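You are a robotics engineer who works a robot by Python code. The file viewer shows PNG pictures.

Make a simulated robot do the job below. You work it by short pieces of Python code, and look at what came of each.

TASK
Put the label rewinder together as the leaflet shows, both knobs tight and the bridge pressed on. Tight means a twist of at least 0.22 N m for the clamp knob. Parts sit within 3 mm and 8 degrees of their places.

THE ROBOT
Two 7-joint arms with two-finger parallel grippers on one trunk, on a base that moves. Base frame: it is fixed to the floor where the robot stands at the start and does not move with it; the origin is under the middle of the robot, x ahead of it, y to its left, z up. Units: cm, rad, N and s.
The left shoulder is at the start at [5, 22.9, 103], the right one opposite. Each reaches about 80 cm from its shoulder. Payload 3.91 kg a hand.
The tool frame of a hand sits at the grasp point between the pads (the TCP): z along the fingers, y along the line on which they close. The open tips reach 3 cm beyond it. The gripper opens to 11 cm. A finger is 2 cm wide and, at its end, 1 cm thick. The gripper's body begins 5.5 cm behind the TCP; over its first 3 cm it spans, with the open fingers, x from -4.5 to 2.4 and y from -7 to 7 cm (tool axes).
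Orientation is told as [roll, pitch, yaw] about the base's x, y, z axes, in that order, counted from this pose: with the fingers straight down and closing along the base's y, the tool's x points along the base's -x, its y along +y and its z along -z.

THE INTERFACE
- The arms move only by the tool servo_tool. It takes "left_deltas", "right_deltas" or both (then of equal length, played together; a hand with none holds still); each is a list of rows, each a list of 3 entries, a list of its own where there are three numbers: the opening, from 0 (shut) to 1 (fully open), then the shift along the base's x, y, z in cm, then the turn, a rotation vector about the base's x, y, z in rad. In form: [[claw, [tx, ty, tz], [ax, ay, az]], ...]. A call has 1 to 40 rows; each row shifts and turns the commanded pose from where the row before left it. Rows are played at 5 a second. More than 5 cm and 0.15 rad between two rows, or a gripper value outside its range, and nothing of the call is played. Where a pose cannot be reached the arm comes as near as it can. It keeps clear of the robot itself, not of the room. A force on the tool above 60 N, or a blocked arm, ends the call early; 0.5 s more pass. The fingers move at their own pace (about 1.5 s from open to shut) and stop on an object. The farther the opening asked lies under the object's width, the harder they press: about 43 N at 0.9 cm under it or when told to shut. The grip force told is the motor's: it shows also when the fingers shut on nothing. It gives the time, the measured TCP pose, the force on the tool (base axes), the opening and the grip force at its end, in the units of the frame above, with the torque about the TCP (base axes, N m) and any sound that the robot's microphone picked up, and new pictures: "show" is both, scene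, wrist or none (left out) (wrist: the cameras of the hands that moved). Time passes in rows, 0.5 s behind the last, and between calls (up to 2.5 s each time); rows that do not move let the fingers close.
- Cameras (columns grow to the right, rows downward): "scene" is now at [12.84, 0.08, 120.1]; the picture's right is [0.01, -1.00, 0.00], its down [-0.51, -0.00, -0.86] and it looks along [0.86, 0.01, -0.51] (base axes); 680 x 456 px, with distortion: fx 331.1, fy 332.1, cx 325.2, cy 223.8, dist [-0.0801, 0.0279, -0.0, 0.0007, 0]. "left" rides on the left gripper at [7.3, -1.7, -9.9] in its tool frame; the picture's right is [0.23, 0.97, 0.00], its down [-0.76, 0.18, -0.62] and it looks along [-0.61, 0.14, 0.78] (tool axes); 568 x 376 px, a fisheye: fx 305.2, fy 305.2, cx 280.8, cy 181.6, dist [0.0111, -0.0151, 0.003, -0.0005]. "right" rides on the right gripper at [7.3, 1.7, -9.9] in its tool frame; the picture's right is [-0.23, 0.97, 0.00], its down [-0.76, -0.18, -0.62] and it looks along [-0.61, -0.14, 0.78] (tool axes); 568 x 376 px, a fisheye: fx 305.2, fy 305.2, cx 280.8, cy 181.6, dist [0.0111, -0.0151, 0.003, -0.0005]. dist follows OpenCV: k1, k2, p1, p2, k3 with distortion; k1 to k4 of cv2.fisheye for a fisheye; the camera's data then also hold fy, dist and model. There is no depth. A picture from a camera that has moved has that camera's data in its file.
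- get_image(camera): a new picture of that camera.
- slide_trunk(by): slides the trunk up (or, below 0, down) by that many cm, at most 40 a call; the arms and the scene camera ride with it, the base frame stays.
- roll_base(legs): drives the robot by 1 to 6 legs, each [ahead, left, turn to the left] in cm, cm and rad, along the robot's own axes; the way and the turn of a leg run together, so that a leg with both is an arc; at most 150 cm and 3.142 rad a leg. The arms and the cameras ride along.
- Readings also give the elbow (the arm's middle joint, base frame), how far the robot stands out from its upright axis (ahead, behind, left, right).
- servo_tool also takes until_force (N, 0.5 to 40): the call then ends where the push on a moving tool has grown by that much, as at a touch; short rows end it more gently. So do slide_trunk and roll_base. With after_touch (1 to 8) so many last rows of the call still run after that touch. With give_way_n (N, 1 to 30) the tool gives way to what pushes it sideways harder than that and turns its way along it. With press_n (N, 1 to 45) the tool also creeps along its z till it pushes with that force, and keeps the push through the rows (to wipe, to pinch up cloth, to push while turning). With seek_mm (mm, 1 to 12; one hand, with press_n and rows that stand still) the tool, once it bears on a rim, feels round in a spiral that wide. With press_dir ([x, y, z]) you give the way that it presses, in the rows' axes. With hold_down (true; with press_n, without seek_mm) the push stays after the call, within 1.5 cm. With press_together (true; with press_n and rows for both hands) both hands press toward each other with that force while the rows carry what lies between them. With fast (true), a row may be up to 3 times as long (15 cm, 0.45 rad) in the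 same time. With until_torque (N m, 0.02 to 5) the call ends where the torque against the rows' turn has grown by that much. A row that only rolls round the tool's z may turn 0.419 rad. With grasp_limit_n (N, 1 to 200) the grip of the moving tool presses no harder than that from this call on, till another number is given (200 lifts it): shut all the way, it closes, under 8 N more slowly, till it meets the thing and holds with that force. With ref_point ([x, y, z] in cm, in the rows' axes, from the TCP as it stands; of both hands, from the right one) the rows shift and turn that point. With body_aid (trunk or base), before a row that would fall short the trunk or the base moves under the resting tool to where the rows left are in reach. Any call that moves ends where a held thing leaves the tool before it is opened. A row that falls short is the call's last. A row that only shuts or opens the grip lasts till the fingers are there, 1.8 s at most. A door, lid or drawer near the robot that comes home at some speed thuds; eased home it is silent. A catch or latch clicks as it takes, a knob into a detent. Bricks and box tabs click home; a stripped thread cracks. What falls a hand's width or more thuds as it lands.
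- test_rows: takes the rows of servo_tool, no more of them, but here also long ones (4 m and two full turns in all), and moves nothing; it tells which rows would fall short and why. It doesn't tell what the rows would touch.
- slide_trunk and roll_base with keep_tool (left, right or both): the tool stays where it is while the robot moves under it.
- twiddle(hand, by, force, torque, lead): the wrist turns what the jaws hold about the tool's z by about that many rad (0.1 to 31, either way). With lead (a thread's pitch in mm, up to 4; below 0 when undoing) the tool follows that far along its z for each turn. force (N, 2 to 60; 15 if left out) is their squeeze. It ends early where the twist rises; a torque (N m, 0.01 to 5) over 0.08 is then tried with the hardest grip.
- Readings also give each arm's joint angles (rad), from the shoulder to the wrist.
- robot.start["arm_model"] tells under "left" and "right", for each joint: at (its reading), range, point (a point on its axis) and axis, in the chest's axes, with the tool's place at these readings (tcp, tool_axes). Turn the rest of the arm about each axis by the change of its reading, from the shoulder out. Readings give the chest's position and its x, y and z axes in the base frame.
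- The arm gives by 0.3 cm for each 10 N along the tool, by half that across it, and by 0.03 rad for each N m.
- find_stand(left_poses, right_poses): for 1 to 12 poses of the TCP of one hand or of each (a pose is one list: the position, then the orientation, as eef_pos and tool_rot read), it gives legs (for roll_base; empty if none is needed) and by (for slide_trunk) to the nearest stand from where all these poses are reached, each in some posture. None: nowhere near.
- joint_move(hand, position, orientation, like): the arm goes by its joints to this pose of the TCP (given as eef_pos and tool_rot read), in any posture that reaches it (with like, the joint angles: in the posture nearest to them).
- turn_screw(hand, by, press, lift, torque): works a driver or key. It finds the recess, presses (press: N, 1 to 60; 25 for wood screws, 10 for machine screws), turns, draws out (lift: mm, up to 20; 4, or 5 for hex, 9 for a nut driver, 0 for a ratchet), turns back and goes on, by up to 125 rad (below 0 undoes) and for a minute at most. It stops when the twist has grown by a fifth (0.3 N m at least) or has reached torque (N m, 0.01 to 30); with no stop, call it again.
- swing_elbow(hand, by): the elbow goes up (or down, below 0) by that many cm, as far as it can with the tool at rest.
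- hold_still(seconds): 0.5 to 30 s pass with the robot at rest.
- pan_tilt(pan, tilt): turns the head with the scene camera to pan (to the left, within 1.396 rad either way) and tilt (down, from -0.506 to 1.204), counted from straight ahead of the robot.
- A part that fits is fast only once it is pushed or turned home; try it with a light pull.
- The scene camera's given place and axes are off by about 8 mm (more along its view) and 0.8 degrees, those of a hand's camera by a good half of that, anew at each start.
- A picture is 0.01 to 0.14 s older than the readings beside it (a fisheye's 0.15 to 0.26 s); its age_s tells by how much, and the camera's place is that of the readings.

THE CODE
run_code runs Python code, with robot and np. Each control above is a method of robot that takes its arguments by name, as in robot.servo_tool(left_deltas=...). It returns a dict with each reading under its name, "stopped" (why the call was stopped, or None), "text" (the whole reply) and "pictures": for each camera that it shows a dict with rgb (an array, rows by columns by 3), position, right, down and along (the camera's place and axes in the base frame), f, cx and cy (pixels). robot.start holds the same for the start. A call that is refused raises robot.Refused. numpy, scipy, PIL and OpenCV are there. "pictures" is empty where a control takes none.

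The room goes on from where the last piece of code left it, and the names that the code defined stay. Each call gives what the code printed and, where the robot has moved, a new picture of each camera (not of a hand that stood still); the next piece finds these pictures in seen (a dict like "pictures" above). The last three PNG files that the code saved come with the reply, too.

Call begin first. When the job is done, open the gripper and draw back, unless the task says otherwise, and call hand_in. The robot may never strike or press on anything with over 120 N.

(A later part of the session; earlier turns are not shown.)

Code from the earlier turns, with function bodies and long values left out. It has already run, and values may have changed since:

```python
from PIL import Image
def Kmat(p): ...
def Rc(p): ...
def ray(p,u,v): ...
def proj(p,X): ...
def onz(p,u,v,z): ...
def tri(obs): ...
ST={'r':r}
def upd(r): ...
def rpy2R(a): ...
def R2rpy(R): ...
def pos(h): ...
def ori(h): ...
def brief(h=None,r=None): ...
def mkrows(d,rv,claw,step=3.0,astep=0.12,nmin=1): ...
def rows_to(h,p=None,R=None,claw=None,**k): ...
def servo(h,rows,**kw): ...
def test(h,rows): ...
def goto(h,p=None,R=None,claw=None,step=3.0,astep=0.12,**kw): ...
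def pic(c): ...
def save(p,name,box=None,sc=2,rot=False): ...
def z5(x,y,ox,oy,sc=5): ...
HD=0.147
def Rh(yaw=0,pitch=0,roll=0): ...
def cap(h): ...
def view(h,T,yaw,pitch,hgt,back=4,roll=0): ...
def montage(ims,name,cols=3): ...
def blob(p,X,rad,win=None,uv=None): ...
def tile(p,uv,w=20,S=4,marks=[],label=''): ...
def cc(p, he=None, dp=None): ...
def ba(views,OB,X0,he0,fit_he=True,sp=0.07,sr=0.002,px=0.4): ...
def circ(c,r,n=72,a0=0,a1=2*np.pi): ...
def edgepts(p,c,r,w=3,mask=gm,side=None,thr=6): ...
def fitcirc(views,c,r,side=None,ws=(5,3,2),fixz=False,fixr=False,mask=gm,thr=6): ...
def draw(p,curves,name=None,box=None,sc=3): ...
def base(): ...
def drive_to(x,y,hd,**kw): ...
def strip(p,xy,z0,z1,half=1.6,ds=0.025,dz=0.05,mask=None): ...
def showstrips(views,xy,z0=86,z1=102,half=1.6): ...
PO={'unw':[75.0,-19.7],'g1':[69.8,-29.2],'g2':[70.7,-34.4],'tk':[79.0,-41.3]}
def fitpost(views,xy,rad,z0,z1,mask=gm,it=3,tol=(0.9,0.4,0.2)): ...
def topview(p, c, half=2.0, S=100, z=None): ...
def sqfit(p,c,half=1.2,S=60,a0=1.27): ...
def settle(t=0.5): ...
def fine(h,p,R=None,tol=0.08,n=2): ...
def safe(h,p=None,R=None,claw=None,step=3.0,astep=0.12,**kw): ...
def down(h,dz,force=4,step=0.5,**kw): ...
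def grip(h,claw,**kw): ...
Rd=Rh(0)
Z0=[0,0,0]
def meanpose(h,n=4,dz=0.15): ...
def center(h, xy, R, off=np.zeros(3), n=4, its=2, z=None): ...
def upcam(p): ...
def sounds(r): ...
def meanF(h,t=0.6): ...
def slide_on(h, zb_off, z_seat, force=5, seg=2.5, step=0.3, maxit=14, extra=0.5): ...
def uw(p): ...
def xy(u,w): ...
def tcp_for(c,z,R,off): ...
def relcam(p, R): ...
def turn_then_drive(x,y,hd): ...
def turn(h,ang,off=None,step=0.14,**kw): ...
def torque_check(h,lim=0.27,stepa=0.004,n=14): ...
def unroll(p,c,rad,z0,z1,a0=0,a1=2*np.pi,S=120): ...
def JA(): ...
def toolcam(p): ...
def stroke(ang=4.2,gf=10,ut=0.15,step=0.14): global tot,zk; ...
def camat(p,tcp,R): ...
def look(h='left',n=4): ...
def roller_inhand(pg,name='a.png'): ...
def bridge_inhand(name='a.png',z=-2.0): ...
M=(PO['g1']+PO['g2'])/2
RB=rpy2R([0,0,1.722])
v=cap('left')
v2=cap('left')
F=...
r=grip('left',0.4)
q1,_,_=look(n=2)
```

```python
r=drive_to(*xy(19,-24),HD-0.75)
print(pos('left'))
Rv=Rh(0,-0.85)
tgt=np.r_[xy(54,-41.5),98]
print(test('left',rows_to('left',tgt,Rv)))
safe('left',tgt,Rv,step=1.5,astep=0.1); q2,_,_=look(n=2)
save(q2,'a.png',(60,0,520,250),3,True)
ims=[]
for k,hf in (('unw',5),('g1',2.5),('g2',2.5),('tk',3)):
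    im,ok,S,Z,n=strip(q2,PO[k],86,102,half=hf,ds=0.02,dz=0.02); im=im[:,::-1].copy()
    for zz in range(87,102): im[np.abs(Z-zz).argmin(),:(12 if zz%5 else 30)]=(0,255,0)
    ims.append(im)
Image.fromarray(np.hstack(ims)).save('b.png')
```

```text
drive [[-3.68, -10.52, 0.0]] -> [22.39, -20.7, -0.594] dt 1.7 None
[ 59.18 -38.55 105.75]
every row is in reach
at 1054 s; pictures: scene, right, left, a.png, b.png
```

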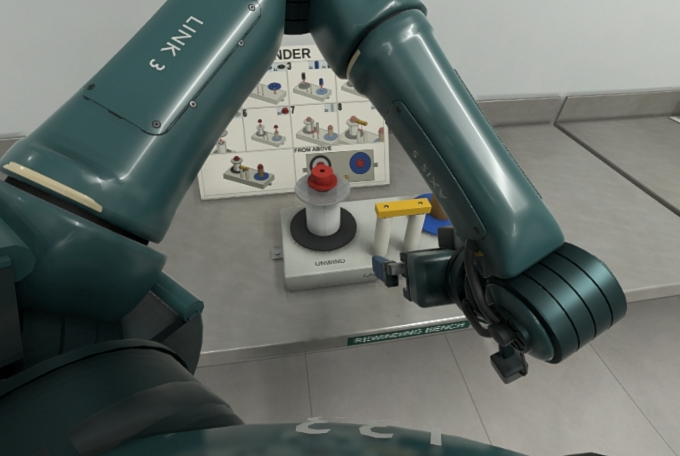

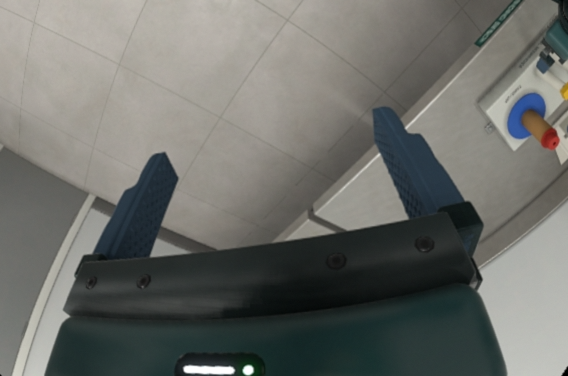

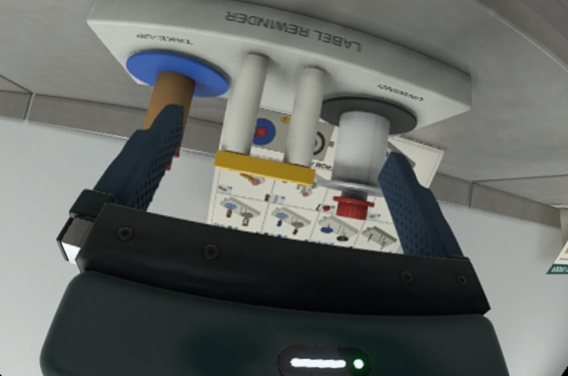

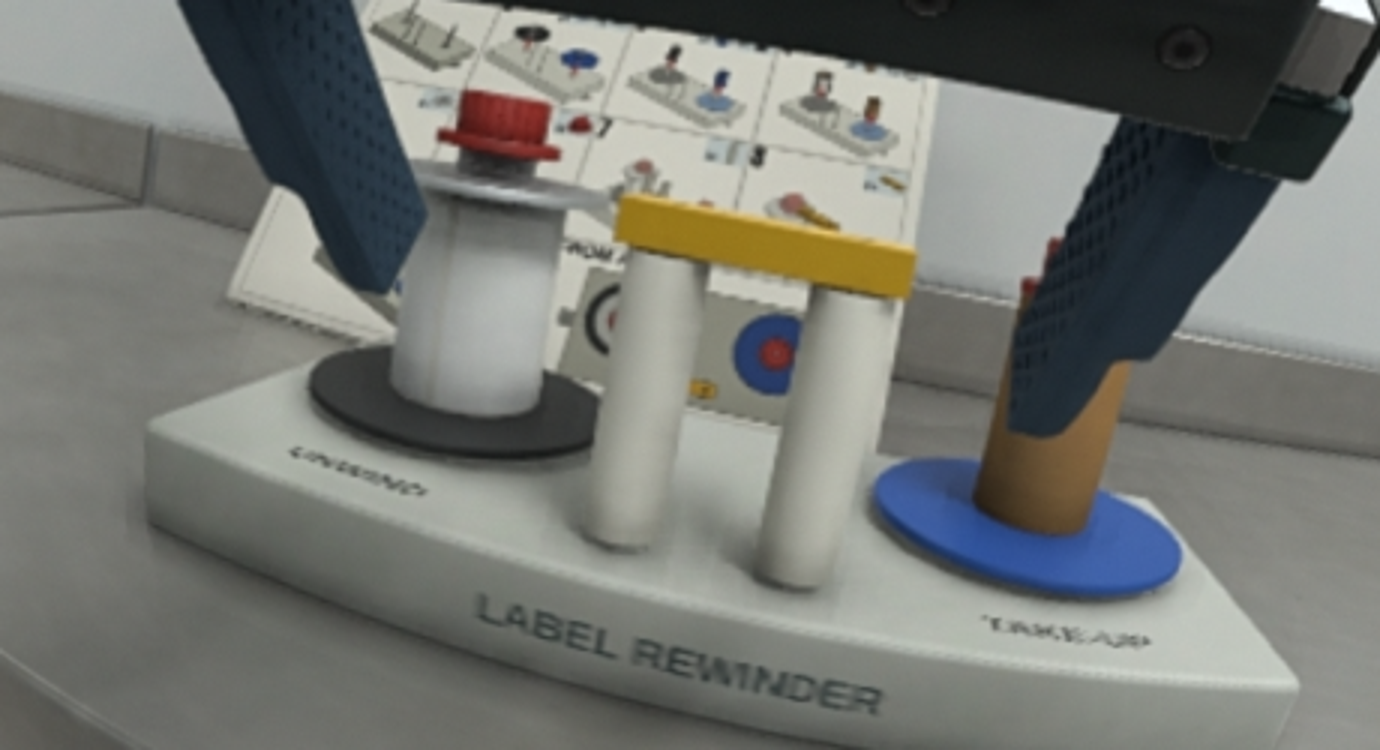

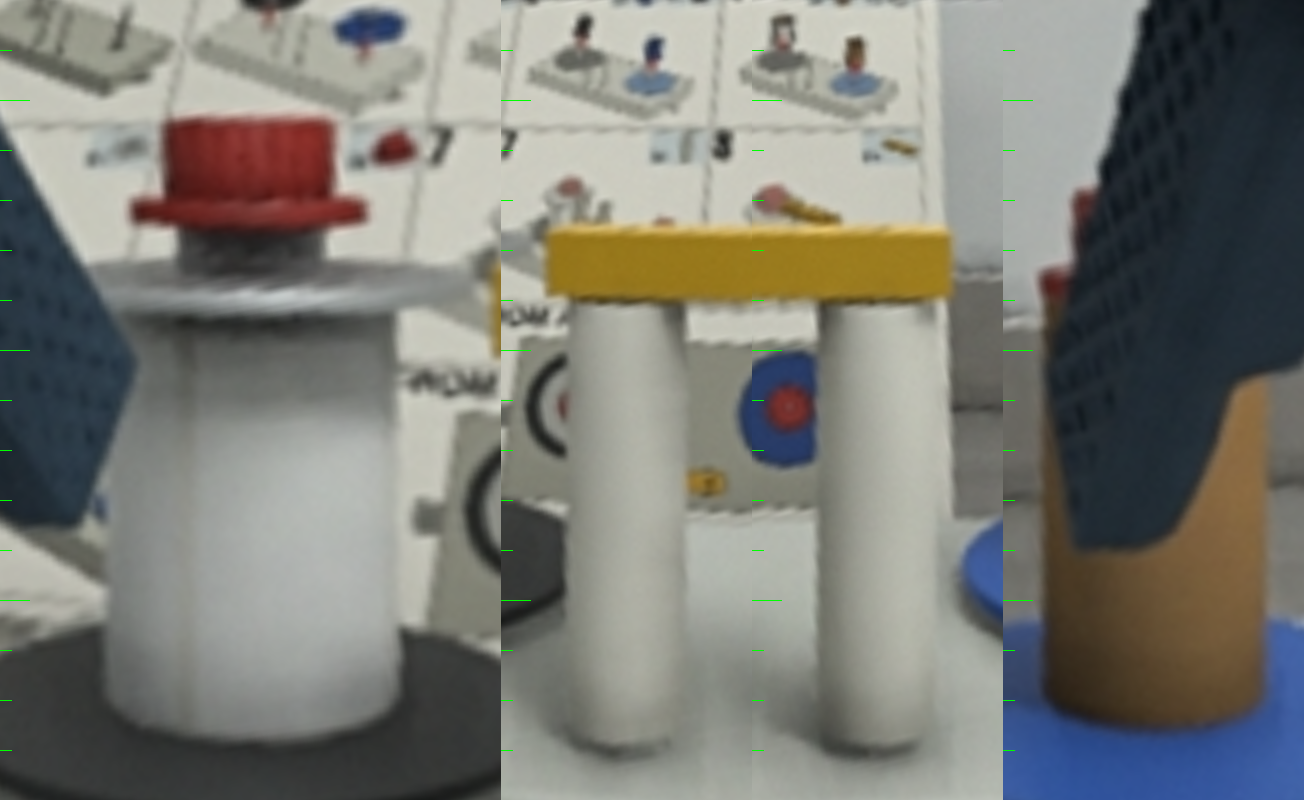

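```python
safe('left',np.r_[xy(54,-46),98],Rh(-0.25,-0.85),step=1.5,astep=0.1); q3,_,_=look(n=2)
im,ok,S,Z,n=strip(q3,PO['tk'],86,102,half=7,ds=0.02,dz=0.02); Image.fromarray(im[:,::-1].copy()).save('b.png')
safe('left',np.r_[xy(52,-40),108],Rh(-0.3,-0.3),step=2,astep=0.1)
r=upd(robot.roll_base(legs=[[-8,-8,0]])); print(r['stopped'])
r=upd(robot.pan_tilt(pan=0.62,tilt=0.55))
rows=rows_to('left',pos('left')+[0,8,2],None); print(test('left',rows)); brief()
save(r['pictures']['scene'],'a.png',None,2)
```

```text
None
every row is in reach
left pos [46.37, -34.11, 107.8] rot [0.004, -0.306, -0.161] F [-0.1, 0.4, 0.9] T [0.02, -0.04, 0.02] open 11.03 grip 0.1 elb [55.03, -6.93, 129.27] stopped None
right pos [18.55, -71.79, 125.45] rot [0.002, -0.038, -0.587] F [0.7, 0.0, -0.4] T [-0.03, 0.02, -0.03] open 11.01 grip 0.1 elb [-8.3, -68.33, 129.99] stopped None
at 1061 s; pictures: scene, right, left, b.png, a.png
```

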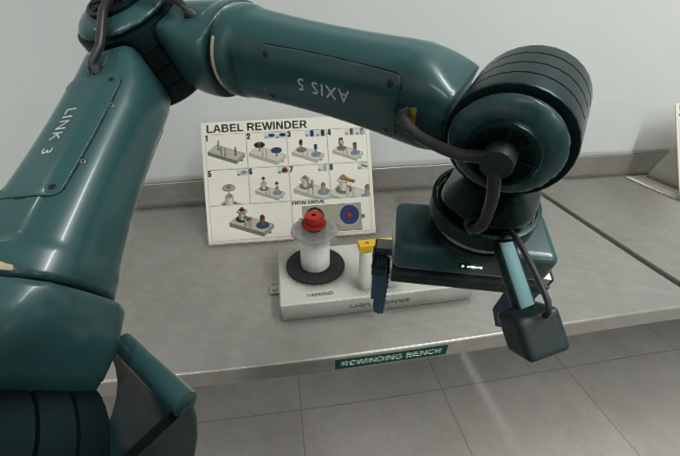

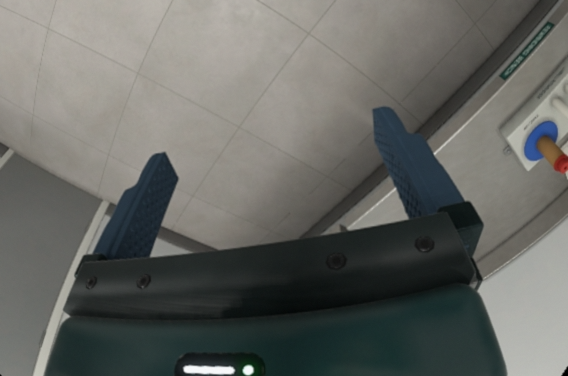

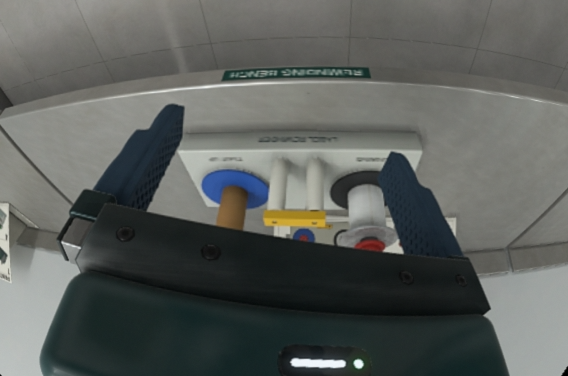

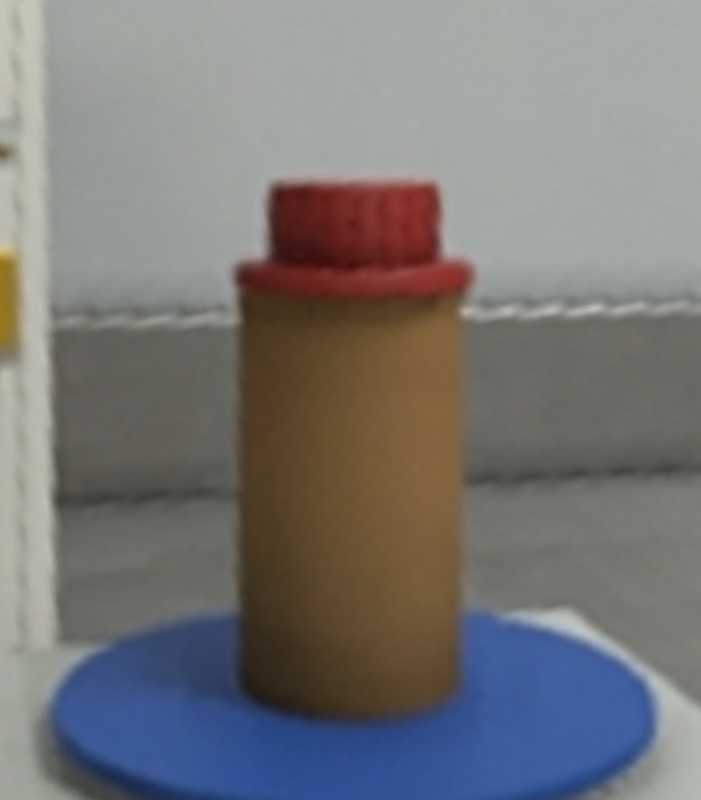

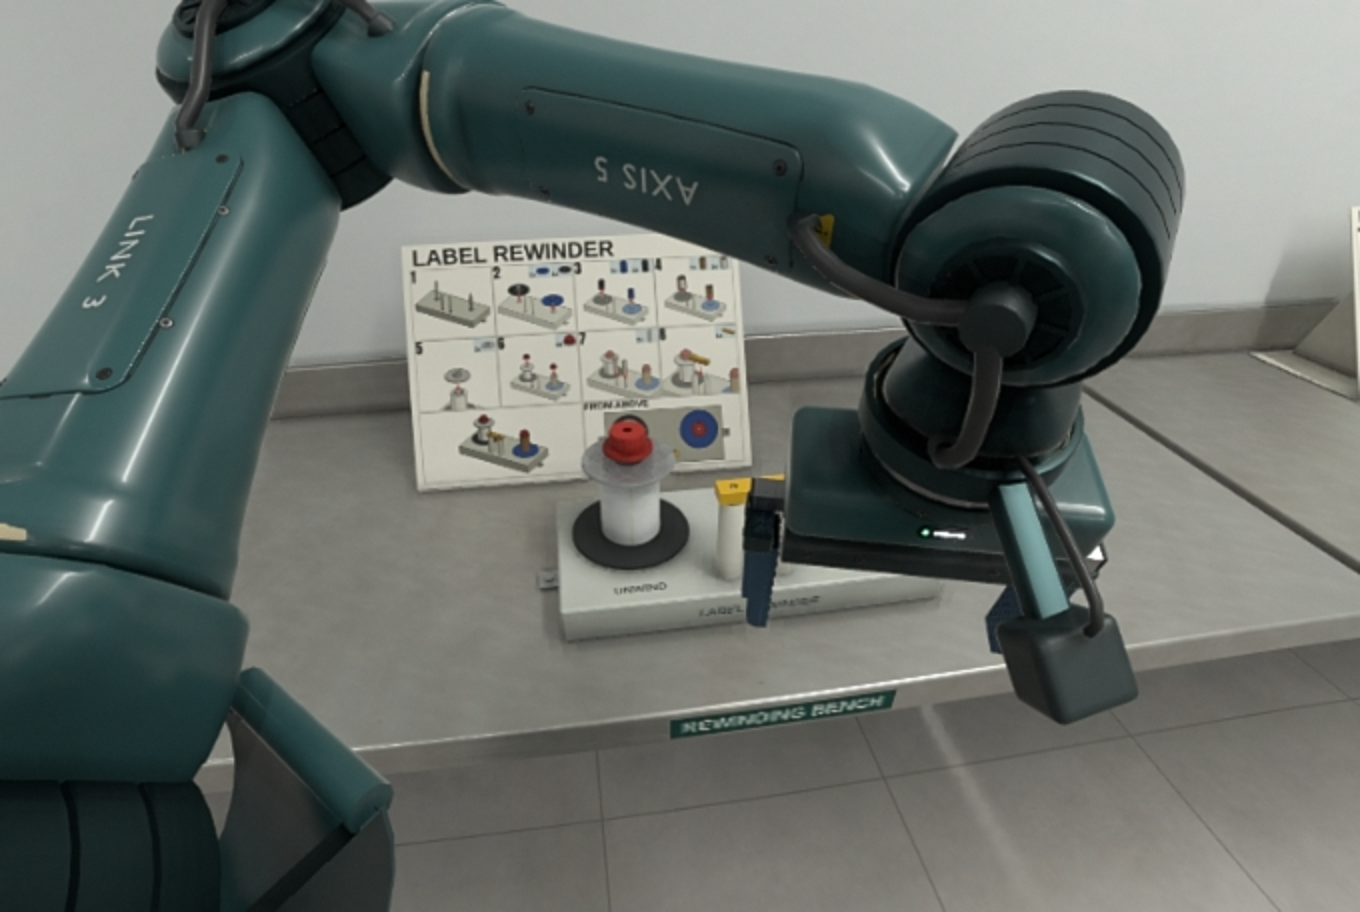

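Request:
hand_in()

```text
Handed in.
```

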